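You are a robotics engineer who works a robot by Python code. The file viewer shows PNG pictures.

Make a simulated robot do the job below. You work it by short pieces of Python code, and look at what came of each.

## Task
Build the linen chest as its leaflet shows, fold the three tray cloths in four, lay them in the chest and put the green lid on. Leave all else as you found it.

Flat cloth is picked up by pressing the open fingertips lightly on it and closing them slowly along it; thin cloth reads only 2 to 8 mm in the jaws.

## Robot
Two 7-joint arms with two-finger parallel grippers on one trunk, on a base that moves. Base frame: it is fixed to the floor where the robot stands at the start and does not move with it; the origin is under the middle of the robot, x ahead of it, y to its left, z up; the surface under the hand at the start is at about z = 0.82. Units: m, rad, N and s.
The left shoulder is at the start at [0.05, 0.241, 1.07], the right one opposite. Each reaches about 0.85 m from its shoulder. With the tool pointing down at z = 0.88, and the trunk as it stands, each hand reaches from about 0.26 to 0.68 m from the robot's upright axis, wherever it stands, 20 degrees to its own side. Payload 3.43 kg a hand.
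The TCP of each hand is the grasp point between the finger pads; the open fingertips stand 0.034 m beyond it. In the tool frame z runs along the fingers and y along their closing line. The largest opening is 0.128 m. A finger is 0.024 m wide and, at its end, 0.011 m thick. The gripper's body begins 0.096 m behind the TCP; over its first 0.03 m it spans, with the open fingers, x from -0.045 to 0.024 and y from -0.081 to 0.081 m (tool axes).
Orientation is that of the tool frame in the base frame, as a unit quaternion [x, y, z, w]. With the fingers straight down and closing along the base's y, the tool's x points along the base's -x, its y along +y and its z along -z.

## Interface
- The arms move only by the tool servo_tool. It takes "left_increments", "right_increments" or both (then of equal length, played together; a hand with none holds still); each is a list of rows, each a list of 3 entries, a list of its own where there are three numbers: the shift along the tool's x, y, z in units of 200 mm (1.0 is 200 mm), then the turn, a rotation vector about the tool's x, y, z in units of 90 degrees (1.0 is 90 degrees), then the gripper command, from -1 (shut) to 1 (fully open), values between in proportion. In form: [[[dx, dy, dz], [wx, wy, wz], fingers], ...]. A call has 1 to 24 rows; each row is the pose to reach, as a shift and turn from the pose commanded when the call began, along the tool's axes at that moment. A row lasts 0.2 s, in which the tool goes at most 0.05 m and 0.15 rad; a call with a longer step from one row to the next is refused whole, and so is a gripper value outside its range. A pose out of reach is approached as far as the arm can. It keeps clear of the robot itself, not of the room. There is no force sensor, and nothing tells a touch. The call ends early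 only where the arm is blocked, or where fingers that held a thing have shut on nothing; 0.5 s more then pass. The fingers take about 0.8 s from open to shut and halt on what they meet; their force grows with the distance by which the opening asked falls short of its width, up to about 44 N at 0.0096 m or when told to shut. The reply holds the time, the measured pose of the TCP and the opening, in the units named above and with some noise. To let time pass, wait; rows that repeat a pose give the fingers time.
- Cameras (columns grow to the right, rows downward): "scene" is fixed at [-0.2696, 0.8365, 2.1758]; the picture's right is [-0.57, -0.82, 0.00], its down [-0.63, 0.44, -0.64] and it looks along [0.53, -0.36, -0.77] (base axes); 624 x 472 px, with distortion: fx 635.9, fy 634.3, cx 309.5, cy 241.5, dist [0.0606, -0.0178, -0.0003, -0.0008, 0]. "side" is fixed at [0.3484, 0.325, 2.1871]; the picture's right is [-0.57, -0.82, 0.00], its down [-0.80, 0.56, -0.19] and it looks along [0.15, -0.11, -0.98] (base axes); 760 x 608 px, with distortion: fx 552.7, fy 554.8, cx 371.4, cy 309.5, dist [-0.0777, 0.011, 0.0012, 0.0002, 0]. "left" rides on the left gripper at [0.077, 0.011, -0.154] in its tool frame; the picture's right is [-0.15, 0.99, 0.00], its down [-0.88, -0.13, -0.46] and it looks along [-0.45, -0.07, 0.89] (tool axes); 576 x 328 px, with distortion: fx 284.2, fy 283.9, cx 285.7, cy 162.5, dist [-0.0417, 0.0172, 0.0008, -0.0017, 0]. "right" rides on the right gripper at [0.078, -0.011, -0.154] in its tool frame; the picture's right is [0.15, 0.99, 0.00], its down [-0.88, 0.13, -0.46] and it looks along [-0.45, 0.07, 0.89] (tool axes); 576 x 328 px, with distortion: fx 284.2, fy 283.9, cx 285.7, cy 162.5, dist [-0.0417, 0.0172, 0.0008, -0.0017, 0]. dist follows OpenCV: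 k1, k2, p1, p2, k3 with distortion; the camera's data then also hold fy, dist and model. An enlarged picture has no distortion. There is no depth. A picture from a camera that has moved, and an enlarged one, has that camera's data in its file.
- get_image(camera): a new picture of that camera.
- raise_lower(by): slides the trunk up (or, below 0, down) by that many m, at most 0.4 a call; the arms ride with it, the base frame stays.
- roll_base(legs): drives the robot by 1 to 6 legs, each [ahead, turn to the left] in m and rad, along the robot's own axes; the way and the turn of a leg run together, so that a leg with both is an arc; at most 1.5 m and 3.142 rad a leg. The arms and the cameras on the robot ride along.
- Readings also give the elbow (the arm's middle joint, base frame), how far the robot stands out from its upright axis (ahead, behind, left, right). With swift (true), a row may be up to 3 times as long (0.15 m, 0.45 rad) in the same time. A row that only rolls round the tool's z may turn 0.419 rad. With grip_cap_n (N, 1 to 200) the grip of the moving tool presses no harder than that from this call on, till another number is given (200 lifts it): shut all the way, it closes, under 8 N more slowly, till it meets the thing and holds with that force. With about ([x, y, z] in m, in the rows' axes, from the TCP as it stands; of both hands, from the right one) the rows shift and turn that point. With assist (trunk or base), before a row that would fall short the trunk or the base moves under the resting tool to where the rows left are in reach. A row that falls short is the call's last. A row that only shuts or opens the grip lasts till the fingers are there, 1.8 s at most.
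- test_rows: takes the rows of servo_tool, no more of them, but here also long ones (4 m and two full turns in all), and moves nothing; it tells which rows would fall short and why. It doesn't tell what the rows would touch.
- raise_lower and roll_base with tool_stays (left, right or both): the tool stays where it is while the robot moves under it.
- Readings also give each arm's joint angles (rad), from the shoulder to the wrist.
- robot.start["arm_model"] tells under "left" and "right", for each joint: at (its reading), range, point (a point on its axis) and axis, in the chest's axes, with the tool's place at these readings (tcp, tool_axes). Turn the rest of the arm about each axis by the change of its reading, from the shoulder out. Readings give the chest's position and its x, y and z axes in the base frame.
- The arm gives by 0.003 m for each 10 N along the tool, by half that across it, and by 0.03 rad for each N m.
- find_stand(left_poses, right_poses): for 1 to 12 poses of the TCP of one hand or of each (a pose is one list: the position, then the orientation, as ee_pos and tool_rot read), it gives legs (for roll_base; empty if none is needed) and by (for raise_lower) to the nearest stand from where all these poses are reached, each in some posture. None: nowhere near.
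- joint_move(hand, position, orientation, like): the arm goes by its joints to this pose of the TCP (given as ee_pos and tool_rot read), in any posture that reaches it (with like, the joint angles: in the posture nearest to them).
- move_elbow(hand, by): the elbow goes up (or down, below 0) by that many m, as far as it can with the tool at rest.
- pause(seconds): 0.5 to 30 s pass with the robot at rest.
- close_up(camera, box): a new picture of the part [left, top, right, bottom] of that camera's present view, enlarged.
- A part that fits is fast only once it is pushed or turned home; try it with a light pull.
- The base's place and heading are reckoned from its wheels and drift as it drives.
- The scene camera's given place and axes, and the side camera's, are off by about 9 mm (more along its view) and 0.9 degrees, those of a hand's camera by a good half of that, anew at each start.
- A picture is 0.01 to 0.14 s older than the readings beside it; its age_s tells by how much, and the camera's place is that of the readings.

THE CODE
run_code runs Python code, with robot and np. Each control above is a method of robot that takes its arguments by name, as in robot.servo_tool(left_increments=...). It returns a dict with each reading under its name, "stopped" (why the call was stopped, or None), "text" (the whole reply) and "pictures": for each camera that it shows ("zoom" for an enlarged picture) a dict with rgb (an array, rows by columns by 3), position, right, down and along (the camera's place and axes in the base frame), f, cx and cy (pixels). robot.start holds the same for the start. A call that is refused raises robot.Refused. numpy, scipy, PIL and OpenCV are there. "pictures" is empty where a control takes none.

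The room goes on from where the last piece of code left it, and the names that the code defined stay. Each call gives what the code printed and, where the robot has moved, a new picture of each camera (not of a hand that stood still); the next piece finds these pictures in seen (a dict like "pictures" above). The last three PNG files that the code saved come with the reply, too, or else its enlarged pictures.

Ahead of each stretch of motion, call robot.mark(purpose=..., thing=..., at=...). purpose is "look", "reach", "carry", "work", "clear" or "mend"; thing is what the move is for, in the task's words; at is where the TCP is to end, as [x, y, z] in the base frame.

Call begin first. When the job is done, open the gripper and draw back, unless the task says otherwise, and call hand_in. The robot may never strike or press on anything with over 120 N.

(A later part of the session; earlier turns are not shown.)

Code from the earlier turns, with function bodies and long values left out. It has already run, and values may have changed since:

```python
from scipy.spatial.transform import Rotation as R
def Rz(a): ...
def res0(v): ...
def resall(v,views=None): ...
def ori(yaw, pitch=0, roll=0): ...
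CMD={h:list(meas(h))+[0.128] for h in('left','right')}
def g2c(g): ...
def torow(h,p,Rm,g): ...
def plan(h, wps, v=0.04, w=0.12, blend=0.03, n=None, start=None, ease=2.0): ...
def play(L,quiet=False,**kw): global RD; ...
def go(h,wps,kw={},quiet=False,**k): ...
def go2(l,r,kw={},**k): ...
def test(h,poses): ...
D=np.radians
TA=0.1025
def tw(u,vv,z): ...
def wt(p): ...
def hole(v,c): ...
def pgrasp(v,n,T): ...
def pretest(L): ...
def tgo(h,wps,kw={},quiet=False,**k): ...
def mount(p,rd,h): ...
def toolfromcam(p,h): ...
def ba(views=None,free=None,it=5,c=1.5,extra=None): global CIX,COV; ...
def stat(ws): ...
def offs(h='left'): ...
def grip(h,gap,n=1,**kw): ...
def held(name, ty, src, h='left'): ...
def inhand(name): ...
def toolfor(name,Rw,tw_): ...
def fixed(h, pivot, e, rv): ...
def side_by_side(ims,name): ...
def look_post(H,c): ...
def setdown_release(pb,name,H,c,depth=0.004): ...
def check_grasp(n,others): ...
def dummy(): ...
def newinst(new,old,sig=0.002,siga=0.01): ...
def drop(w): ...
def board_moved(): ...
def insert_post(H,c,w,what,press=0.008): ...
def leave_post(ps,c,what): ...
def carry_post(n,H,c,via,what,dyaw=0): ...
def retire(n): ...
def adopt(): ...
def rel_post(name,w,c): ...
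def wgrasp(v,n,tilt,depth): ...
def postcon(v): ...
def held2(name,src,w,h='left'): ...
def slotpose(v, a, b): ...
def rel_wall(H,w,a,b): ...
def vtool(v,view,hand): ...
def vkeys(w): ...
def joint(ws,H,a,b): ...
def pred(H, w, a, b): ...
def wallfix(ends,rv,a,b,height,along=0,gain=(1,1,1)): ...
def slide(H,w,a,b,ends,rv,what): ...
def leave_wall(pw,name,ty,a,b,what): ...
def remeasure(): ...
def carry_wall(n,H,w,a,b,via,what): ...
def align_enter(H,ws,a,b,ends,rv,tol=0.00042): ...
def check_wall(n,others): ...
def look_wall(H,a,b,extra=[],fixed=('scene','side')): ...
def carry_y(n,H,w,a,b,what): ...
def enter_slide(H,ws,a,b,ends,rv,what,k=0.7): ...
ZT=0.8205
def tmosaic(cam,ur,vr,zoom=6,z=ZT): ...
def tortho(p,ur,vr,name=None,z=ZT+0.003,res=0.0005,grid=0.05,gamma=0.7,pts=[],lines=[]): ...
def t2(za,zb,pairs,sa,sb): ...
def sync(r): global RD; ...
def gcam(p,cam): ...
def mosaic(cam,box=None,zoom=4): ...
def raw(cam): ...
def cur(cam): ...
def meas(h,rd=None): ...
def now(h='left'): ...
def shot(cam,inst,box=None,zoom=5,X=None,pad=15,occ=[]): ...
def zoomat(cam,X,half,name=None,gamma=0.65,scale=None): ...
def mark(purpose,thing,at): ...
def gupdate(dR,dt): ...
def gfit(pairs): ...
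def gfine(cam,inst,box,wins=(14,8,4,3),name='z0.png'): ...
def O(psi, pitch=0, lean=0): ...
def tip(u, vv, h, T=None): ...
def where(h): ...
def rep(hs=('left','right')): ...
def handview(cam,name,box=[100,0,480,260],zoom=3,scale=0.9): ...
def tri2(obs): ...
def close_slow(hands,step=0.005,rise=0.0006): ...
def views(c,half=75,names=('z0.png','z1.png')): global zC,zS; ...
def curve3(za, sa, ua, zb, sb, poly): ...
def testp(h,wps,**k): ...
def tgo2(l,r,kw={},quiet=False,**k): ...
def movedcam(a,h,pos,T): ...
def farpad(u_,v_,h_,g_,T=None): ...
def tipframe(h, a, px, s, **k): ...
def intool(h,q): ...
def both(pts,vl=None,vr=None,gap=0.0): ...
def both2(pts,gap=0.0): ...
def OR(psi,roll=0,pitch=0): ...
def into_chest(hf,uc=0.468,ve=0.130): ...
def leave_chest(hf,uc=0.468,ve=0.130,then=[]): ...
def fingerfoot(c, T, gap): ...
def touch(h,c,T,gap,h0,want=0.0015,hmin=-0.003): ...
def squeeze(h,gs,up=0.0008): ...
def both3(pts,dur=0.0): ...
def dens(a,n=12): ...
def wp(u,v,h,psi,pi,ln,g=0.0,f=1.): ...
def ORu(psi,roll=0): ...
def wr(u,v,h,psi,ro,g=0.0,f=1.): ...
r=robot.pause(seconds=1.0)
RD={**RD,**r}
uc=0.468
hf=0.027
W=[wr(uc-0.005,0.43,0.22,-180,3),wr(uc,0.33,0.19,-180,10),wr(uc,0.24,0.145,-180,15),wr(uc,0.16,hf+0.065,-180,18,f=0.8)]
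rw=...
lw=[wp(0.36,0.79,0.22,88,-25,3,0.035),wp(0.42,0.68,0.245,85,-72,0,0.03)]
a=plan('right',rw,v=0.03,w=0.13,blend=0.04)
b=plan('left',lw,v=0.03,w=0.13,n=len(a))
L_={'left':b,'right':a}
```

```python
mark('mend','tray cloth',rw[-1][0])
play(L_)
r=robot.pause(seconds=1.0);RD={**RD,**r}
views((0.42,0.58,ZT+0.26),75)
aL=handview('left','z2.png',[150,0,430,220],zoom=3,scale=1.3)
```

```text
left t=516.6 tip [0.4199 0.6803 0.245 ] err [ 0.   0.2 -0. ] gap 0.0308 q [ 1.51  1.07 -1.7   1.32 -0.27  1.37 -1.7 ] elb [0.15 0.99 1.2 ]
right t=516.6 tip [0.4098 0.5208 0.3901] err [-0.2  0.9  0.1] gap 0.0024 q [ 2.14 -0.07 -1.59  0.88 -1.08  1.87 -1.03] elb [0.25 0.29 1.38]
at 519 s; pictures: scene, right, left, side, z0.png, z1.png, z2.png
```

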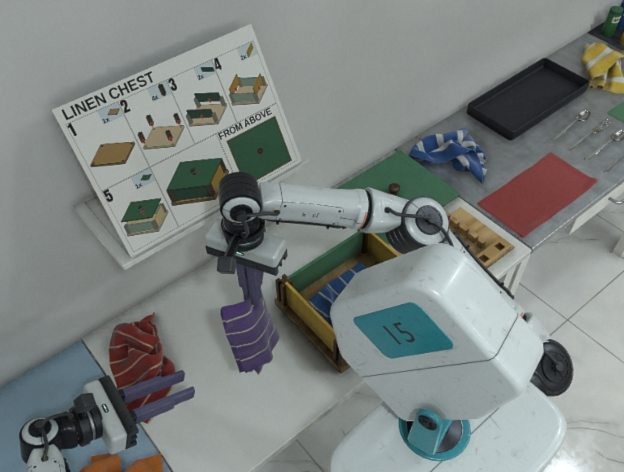

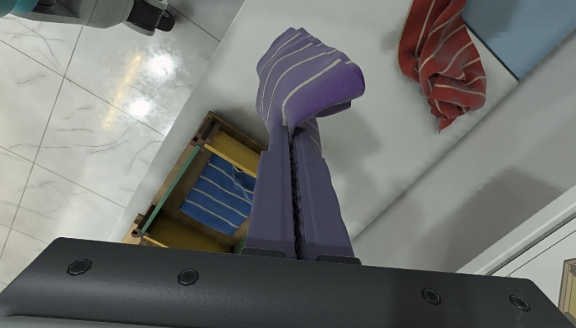

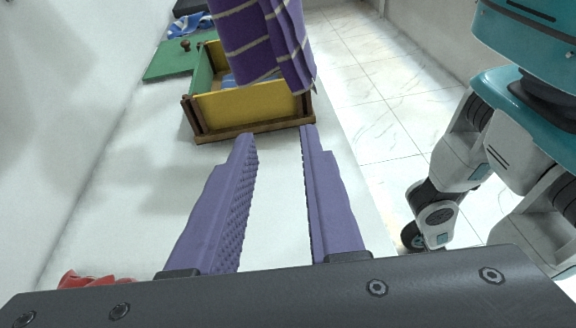

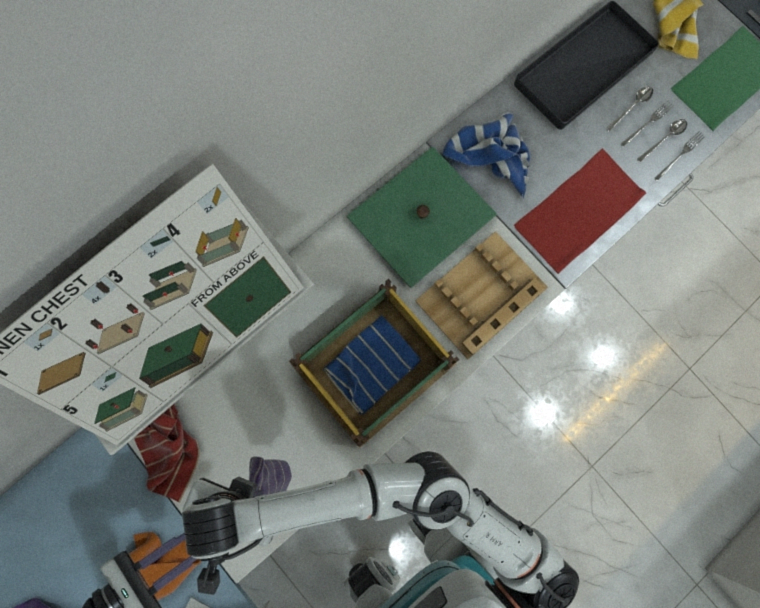

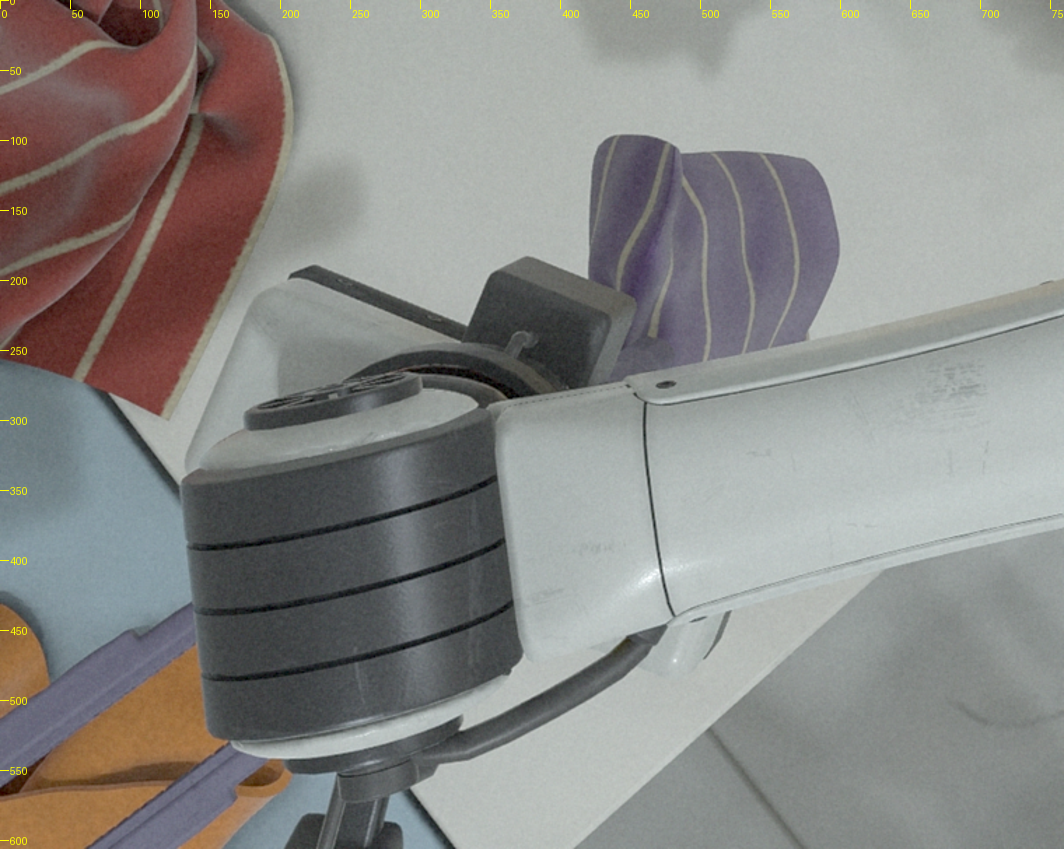

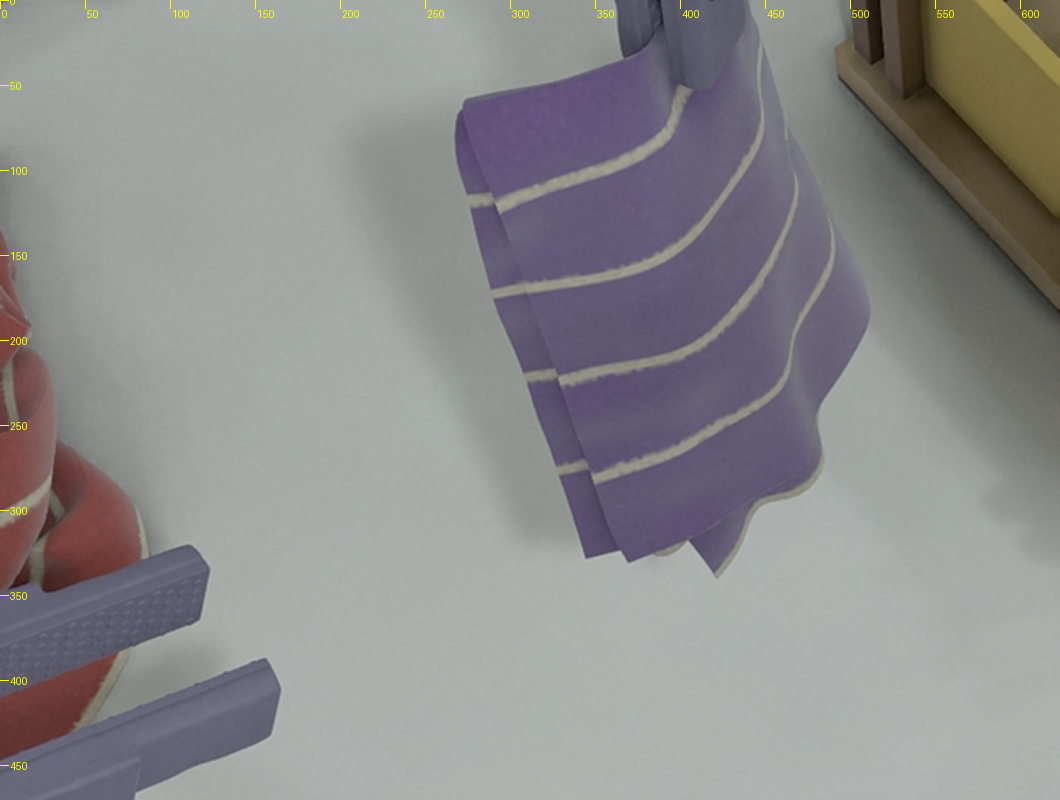

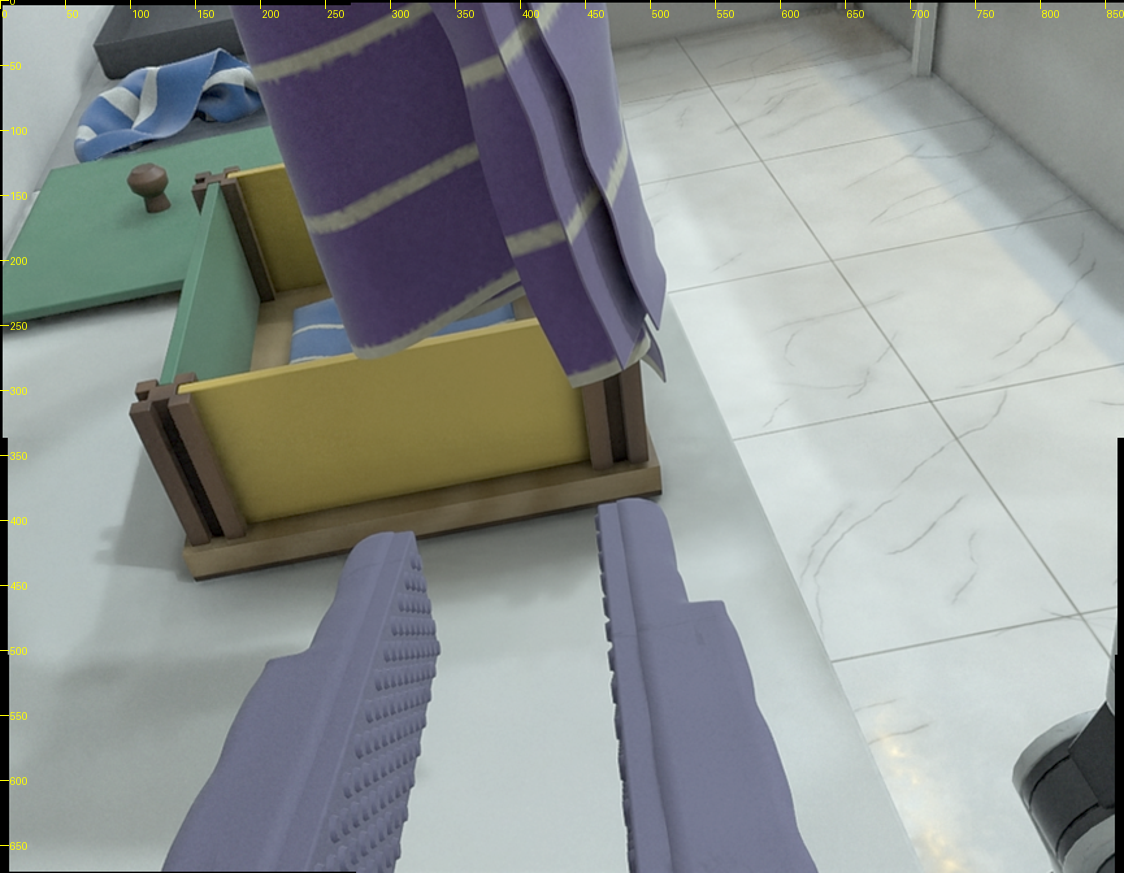

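```python
aL=handview('left','z2.png',[260,20,340,110],zoom=7,scale=1.5)
zC=zoomat('scene',tw(0.42,0.565,ZT+0.245),25,'z1.png',scale=1.7)
aR=handview('right','z0.png',[245,10,375,120],zoom=6,scale=1.3)
```

```text
at 519 s; pictures: z2.png, z1.png, z0.png
```

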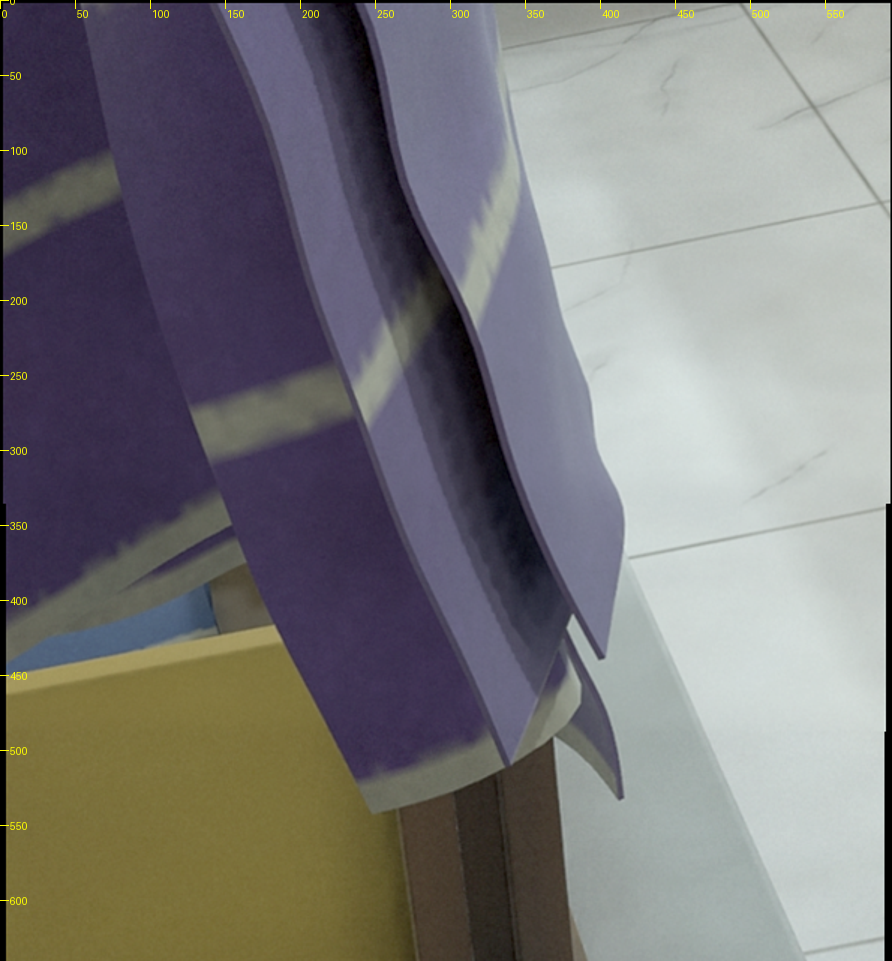

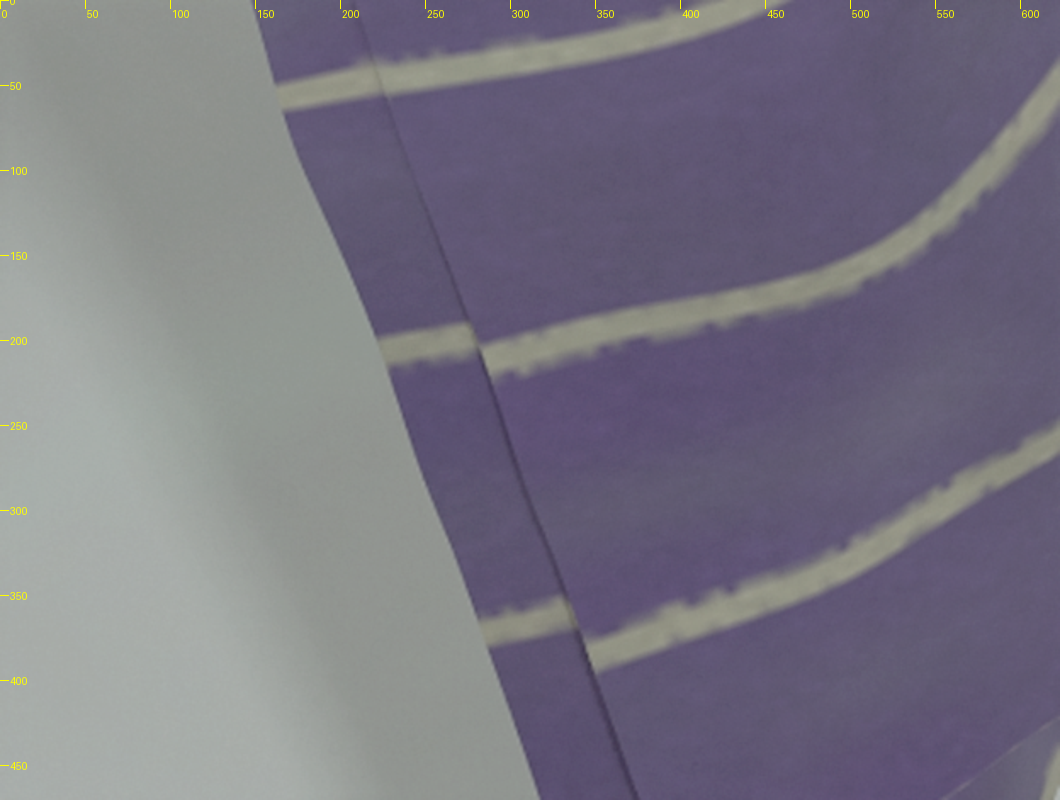

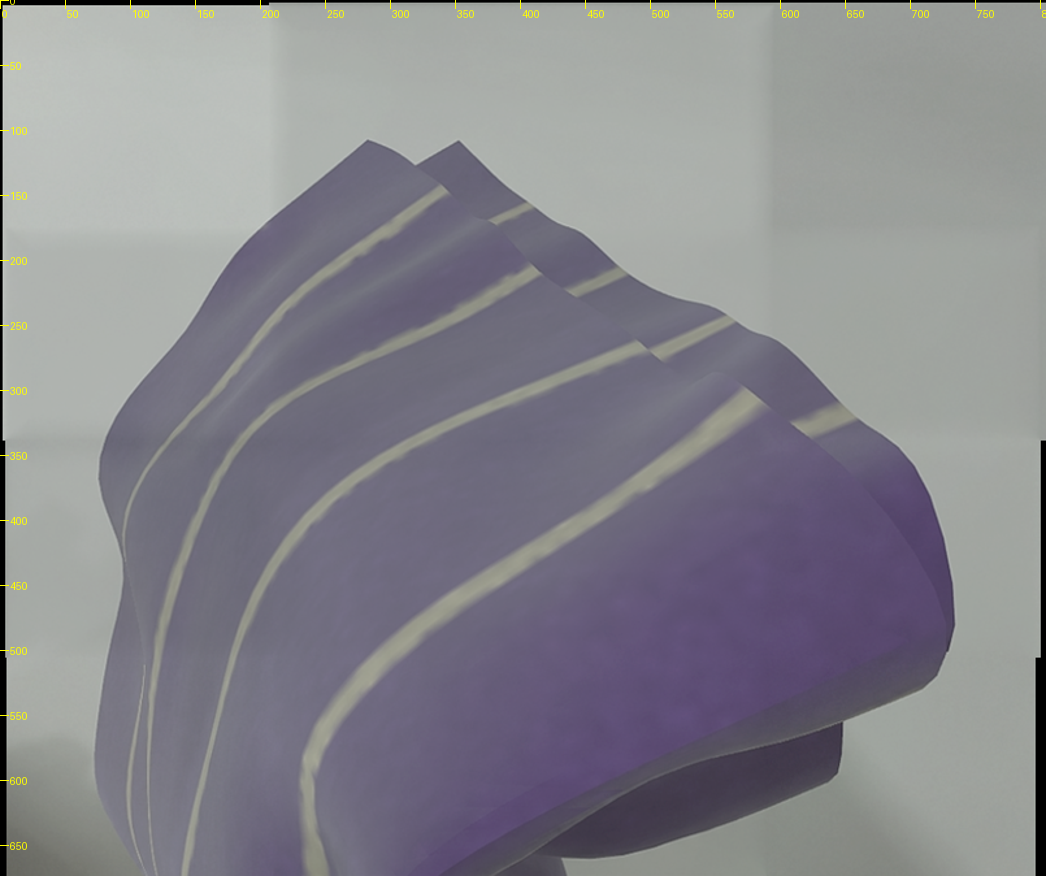

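```python
for nm,a,b in [('outer plain',(602,658),(368,140)),('inner plain',(509,766),(459,141)),('outer s9',(470,320),(446,189)),('inner s9',(362,415),(530,204))]:
    q,e=tri2([(aL,a,1.5),(aR,b,1.3)]);print(nm,q.round(4),np.round(e,4),intool('left',q))
zC=zoomat('scene',tw(0.42,0.555,ZT+0.215),25,'z1.png',scale=1.7)
```

```text
outer plain [0.3753 0.5788 0.2279] [0.0012 0.0012] [0.0167 0.0351 0.1052]
inner plain [0.3861 0.5862 0.223 ] [0.0012 0.0012] [0.0095 0.0251 0.0987]
outer s9 [0.3849 0.5804 0.2629] [0.0014 0.0014] [0.0492 0.0258 0.0919]
inner s9 [0.3953 0.5853 0.2588] [0.0012 0.0012] [0.0434 0.0159 0.0876]
at 519 s; pictures: z1.png
```

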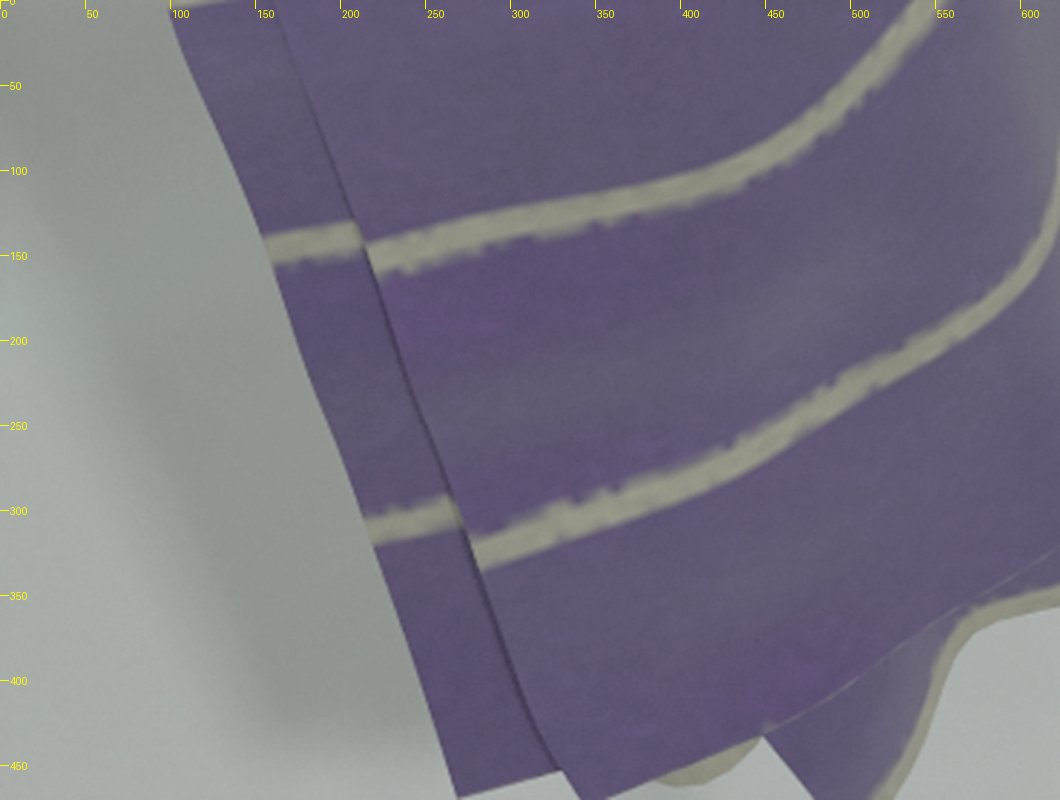

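```python
for p in [(470,556),(600,515),(750,460),(900,385)]:
    q,e,pp=curve3(zC,1.7,p,aR,1.3,[(446,189),(370,240),(300,295),(230,380),(150,465)]);print(p,q.round(4),round(e,4),pp.round())
for p in [(370,530),(450,512)]:
    q,e,pp=curve3(zC,1.7,p,aR,1.3,[(530,204),(495,222),(440,252)]);print('inner',p,q.round(4),round(e,4),pp.round())
```

```text
(470, 556) [0.3867 0.5805 0.2599] 0.0004 [446. 189.]
(600, 515) [0.382  0.5696 0.2612] 0.0001 [370. 240.]
(750, 460) [0.3783 0.5551 0.2601] 0.0001 [281. 318.]
(900, 385) [0.3764 0.5395 0.2588] 0.0 [202. 409.]
inner (370, 530) [0.3968 0.5853 0.2562] 0.0001 [530. 204.]
inner (450, 512) [0.3933 0.5788 0.257 ] 0.0 [480. 230.]
at 519 s; pictures: none, as the robot has not moved
```

```python
def frame(xv,zv):
    z=np.array(zv,float);z/=np.linalg.norm(z);x=np.array(xv,float);x=x-z*(x@z);x/=np.linalg.norm(x)
    return Rz(TA)@np.c_[x,np.cross(z,x),z]
print(where('left'),where('right'),offs('left')[0],offs('right')[0])
Tg=frame((0.265,0.044,0.963),(-0.34,-0.94,0.03))
c2=tw(0.376,0.579,ZT+0.2265)
def at_tab(c,T,x,y,z): return c+T@np.array([x,y,z-0.034])
W=[(at_tab(c2,Tg,0.012,0.017,-0.035),Tg,0.022)]
mark('mend','tray cloth',W[-1][0])
tgo('left',W,v=0.03)
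zC=zoomat('scene',tw(0.385,0.59,ZT+0.24),35,'z1.png',scale=1.7)
aL=handview('left','z2.png',[215,30,345,160],zoom=5,scale=1.5)
aR=handview('right','z0.png',[245,0,375,110],zoom=6,scale=1.3)
```

```text
[0.4198 0.6803 0.2447] [0.4103 0.5203 0.3899] [ 0.0001  0.0017 -0.0014] [ 0.0013 -0.0003 -0.0001]
left t=520.9 tip [0.3748 0.6169 0.2411] err [-0.3 -0.2  0. ] gap 0.0214 q [ 1.32  0.86 -1.7   1.2  -0.01  1.58 -1.69] elb [0.2  0.95 1.16]
at 521 s; pictures: scene, left, side, z1.png, z2.png, z0.png
```

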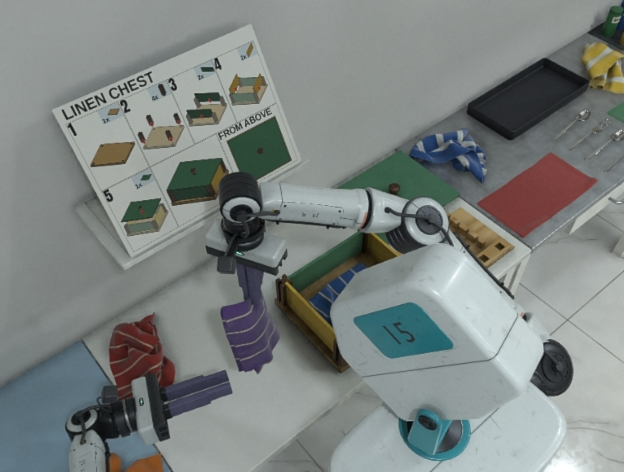

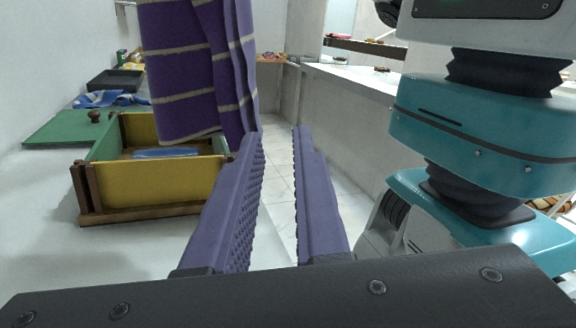

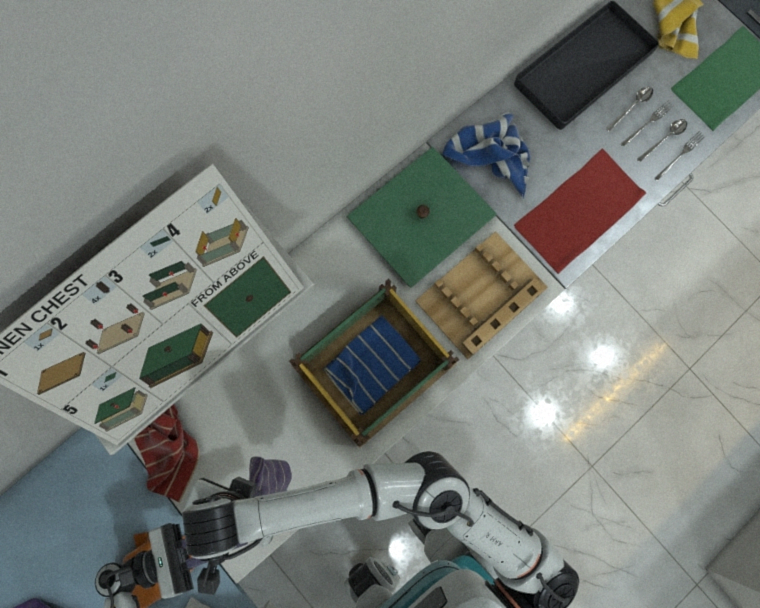

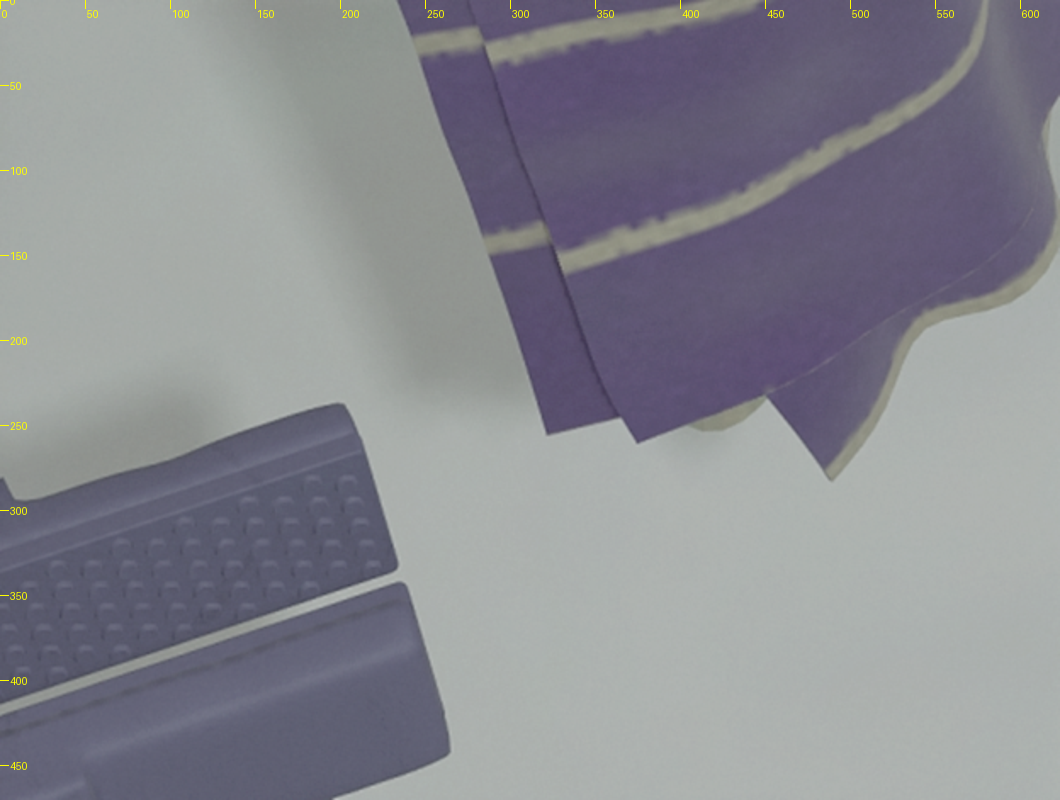

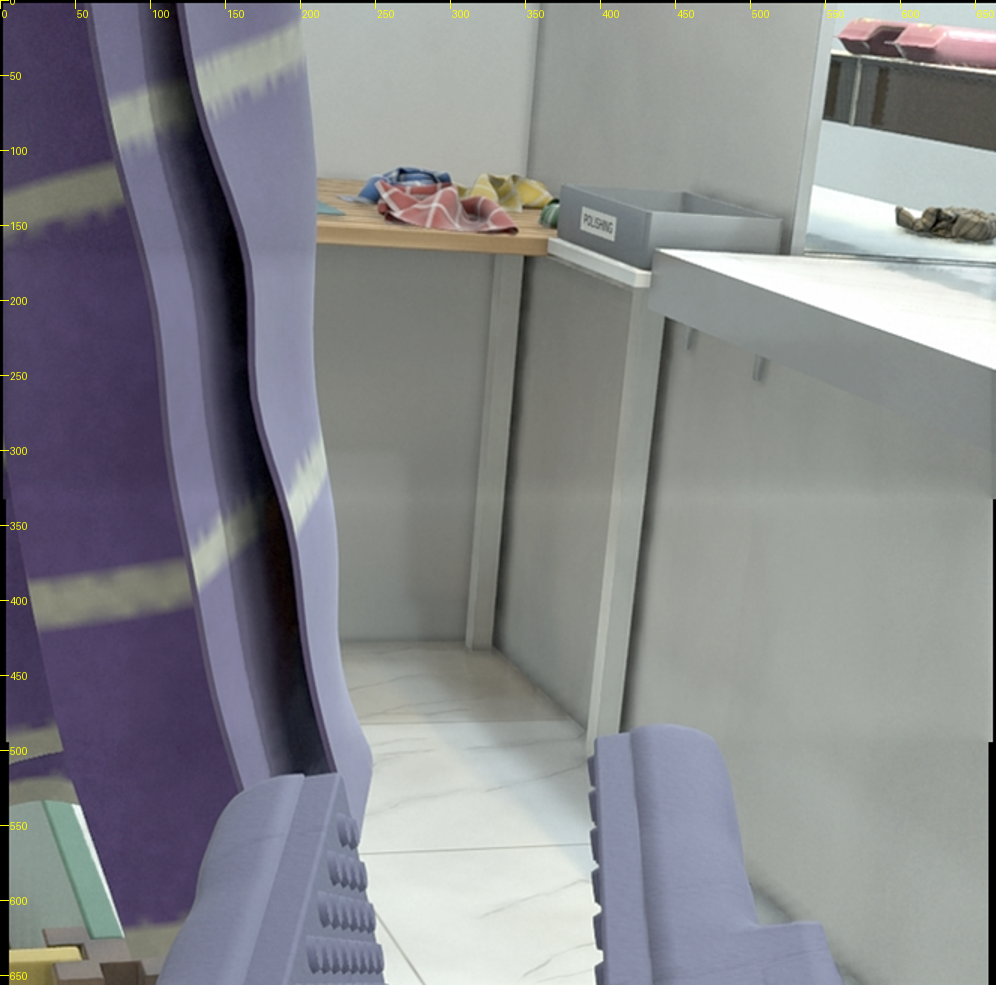

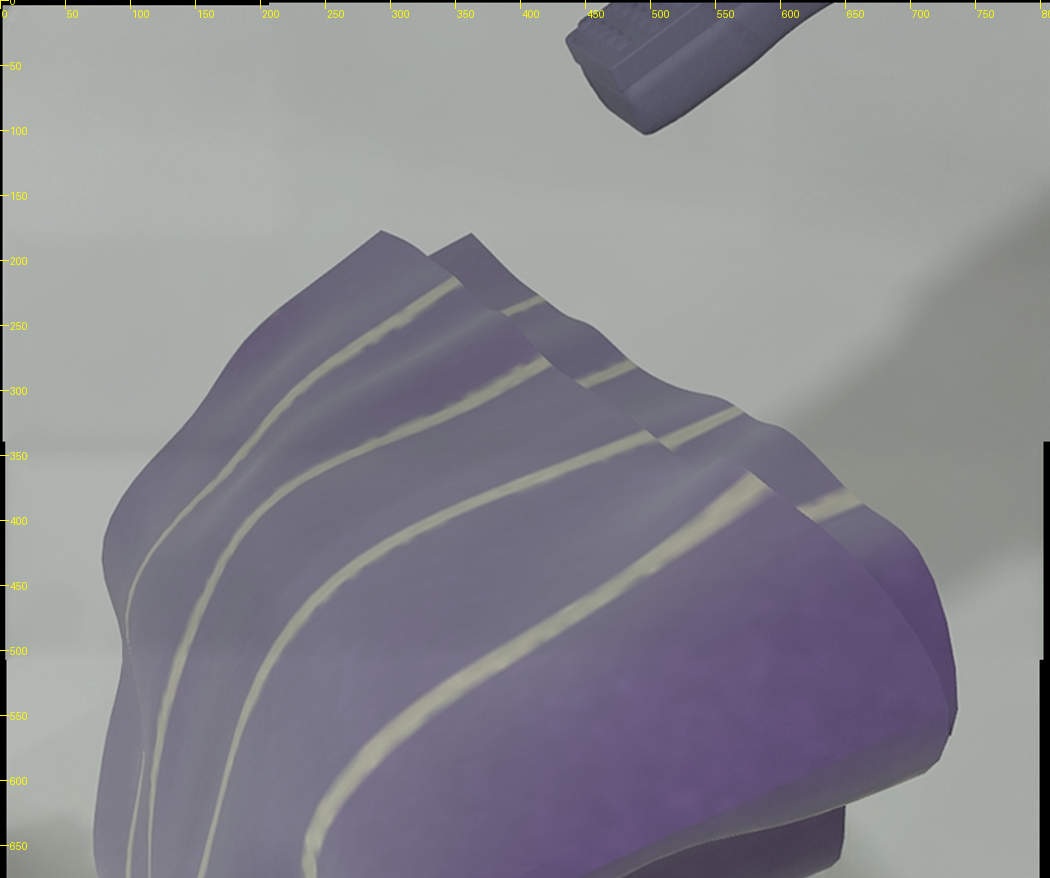

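```python
for nm,a,b,c in [('outer s9',(293,522),(459,282),(561,264)),('inner s9',(194,578),(545,298),(486,245))]:
    q,e=tri2([(aL,a,1.5),(aR,b,1.3),(zC,c,1.7)]);print(nm,q.round(4),np.round(e,4),intool('left',q))
for nm,b,c in [('outer',(381,231),(637,443)),('inner',(471,234),(547,434))]:
    q,e=tri2([(aR,b,1.3),(zC,c,1.7)]);print(nm,q.round(4),np.round(e,4),intool('left',q))
    if nm=='outer': c2=tw(q[0],q[1],q[2]+ZT)
# the left fingertip as the same two cameras see it
q,e=tri2([(aR,(566,39),1.3),(zC,(398,570),1.7)]);print('pad low corner',np.round(e,4),intool('left',q))
```

```text
outer s9 [0.3868 0.5807 0.2634] [0.0013 0.0016 0.0005] [ 0.0264 -0.0179  0.0306]
inner s9 [0.3975 0.5855 0.259 ] [0.0012 0.0014 0.0004] [ 0.0243 -0.027   0.0222]
outer [0.3788 0.5787 0.2242] [0.0003 0.0003] [-0.0135 -0.0206  0.034 ]
inner [0.3898 0.5859 0.2196] [0.0002 0.0002] [-0.0158 -0.0292  0.0233]
pad low corner [0.0001 0.0001] [-0.0166 -0.0156 -0.0004]
at 521 s; pictures: none, as the robot has not moved
```

```python
p0,T,_=CMD['left'];p0=p0.copy()
W=[(p0+T@np.array([0.003,0.001,0.029]),T,0.022,0.8),(p0+T@np.array([0.003,-0.011,0.030]),T,0.022,0.35)]
mark('mend','tray cloth',W[-1][0])
tgo('left',W,v=0.02,blend=0.002)
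zC=zoomat('scene',tw(0.385,0.58,ZT+0.24),35,'z1.png',scale=1.7)
aL=handview('left','z2.png',[215,30,345,160],zoom=5,scale=1.5)
aR=handview('right','z0.png',[245,0,375,110],zoom=6,scale=1.3)
```

```text
left t=522.8 tip [0.3757 0.5852 0.2419] err [ 0.   0.3 -0.4] gap 0.0214 q [ 1.32  0.82 -1.69  1.24 -0.01  1.5  -1.68] elb [0.2  0.94 1.16]
at 523 s; pictures: scene, left, side, z1.png, z2.png, z0.png
```

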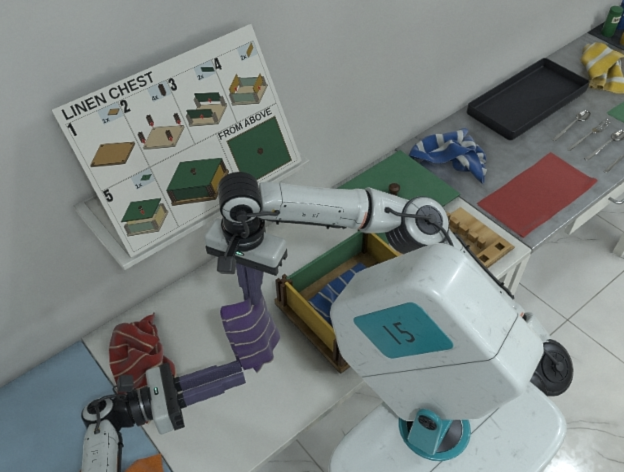

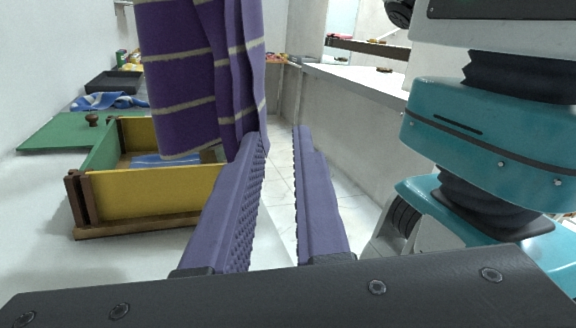

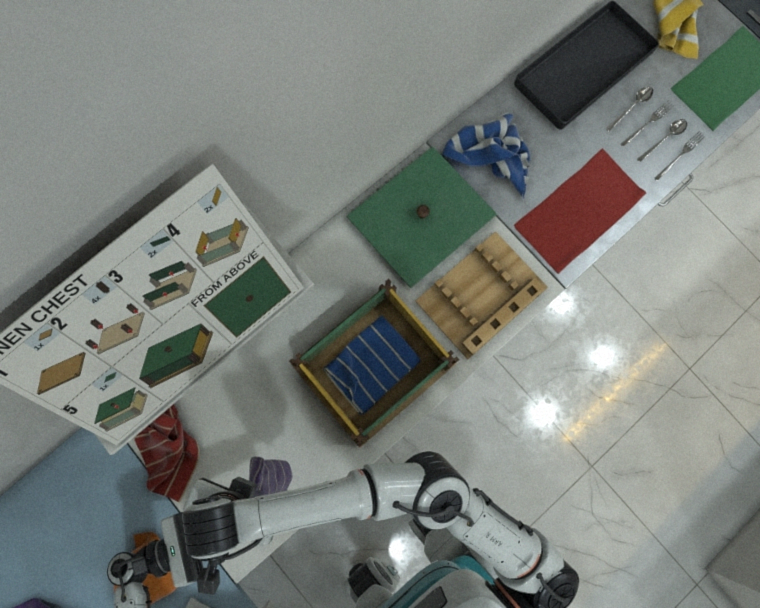

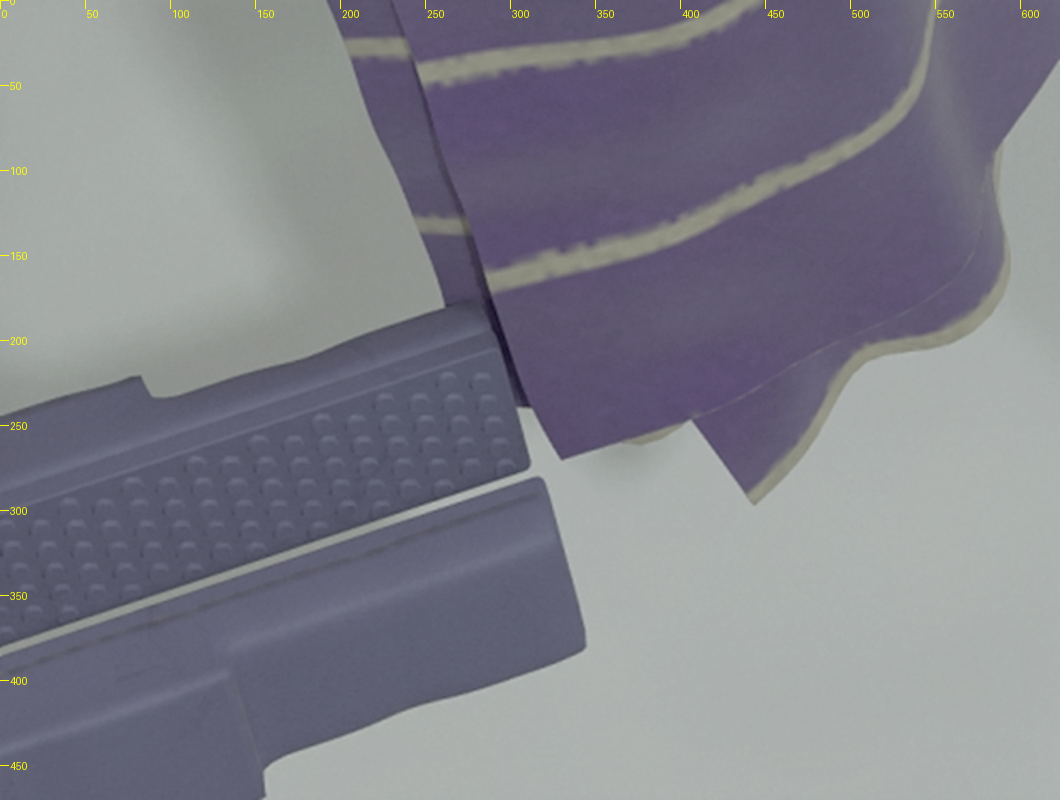

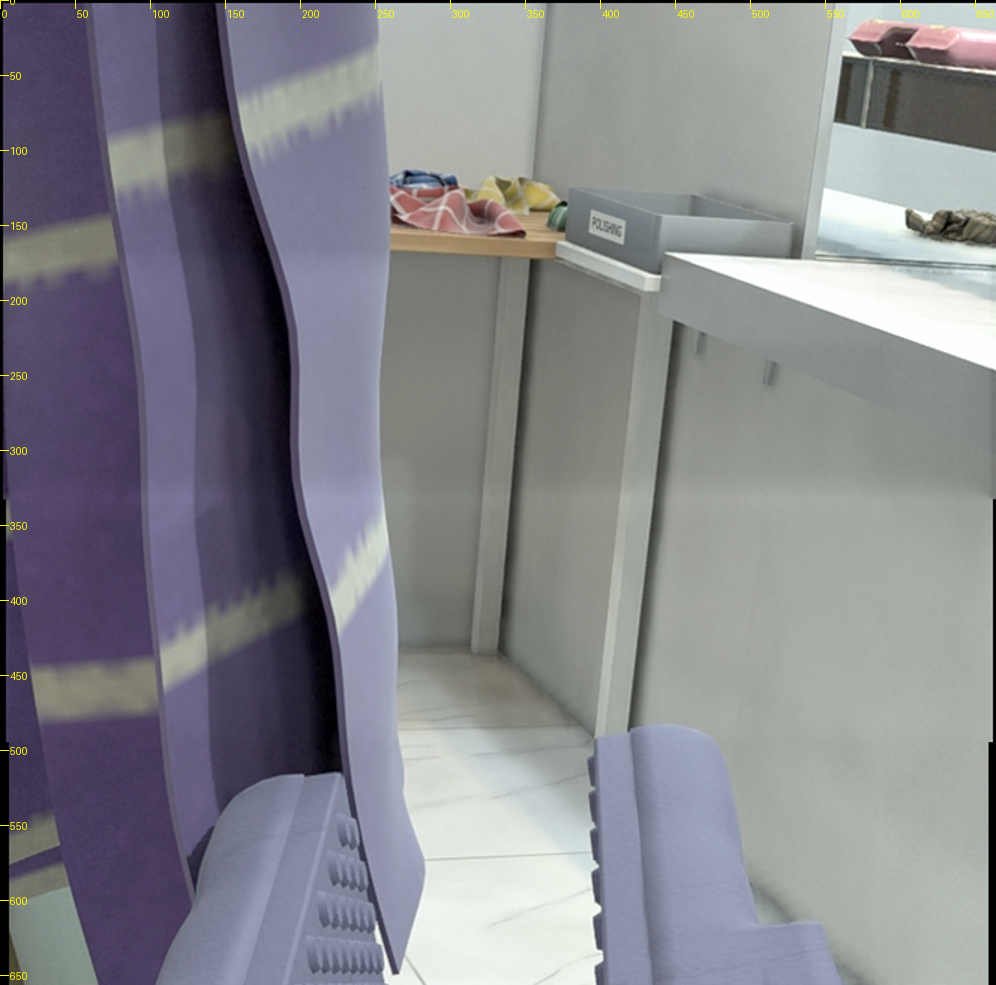

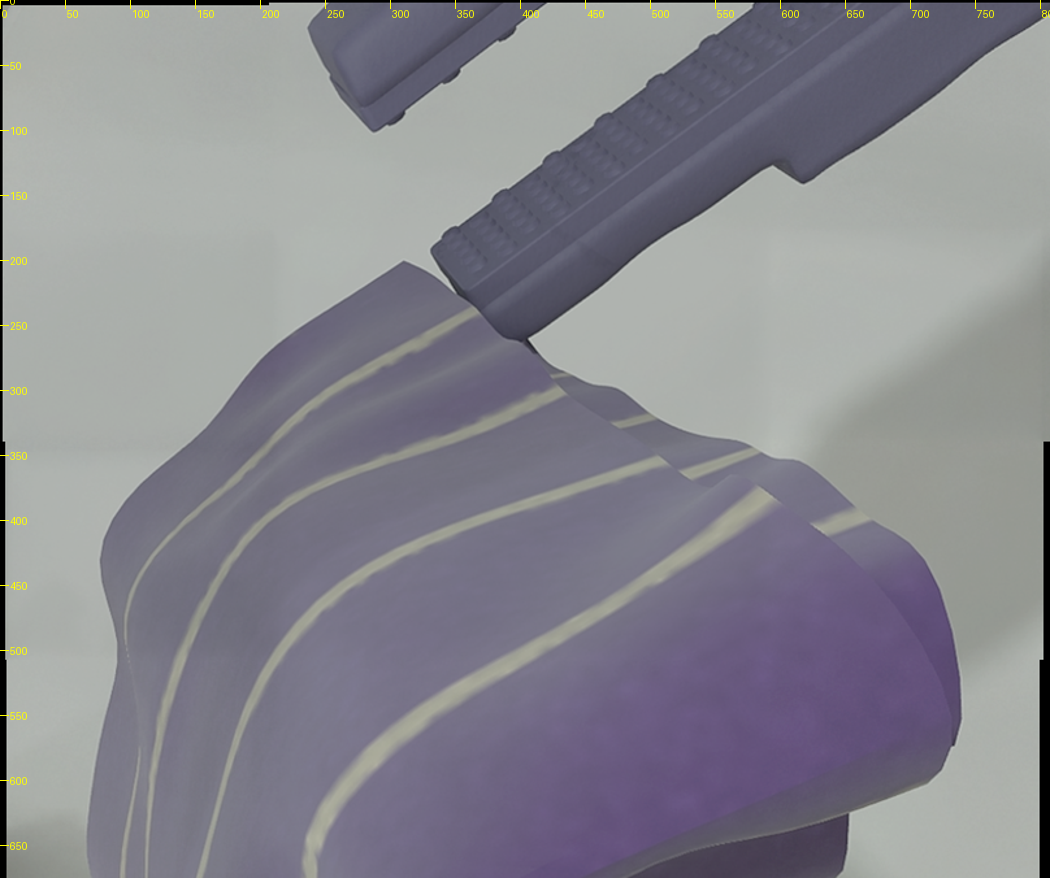

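```python
p0,T,_=CMD['left'];p0=p0.copy()
W=[(p0+T@np.array([0.0,-0.009,0.0]),T,0.022,0.35),(p0+T@np.array([0.0,-0.009,0.012]),T,0.022,0.4),(p0+T@np.array([0.0,0.001,0.034]),T,0.022,0.5)]
mark('mend','tray cloth',W[-1][0])
tgo('left',W,v=0.02,blend=0.002)
zC=zoomat('scene',tw(0.38,0.56,ZT+0.24),35,'z1.png',scale=1.7)
aL=handview('left','z2.png',[215,50,345,180],zoom=5,scale=1.5)
aR=handview('right','z0.png',[235,0,365,110],zoom=6,scale=1.3)
```

```text
left t=524.7 tip [0.3628 0.5535 0.2429] err [-0.3  0.1 -0.7] gap 0.0214 q [ 1.33  0.82 -1.7   1.35 -0.    1.38 -1.68] elb [0.2  0.94 1.16]
at 525 s; pictures: scene, left, side, z1.png, z2.png, z0.png
```

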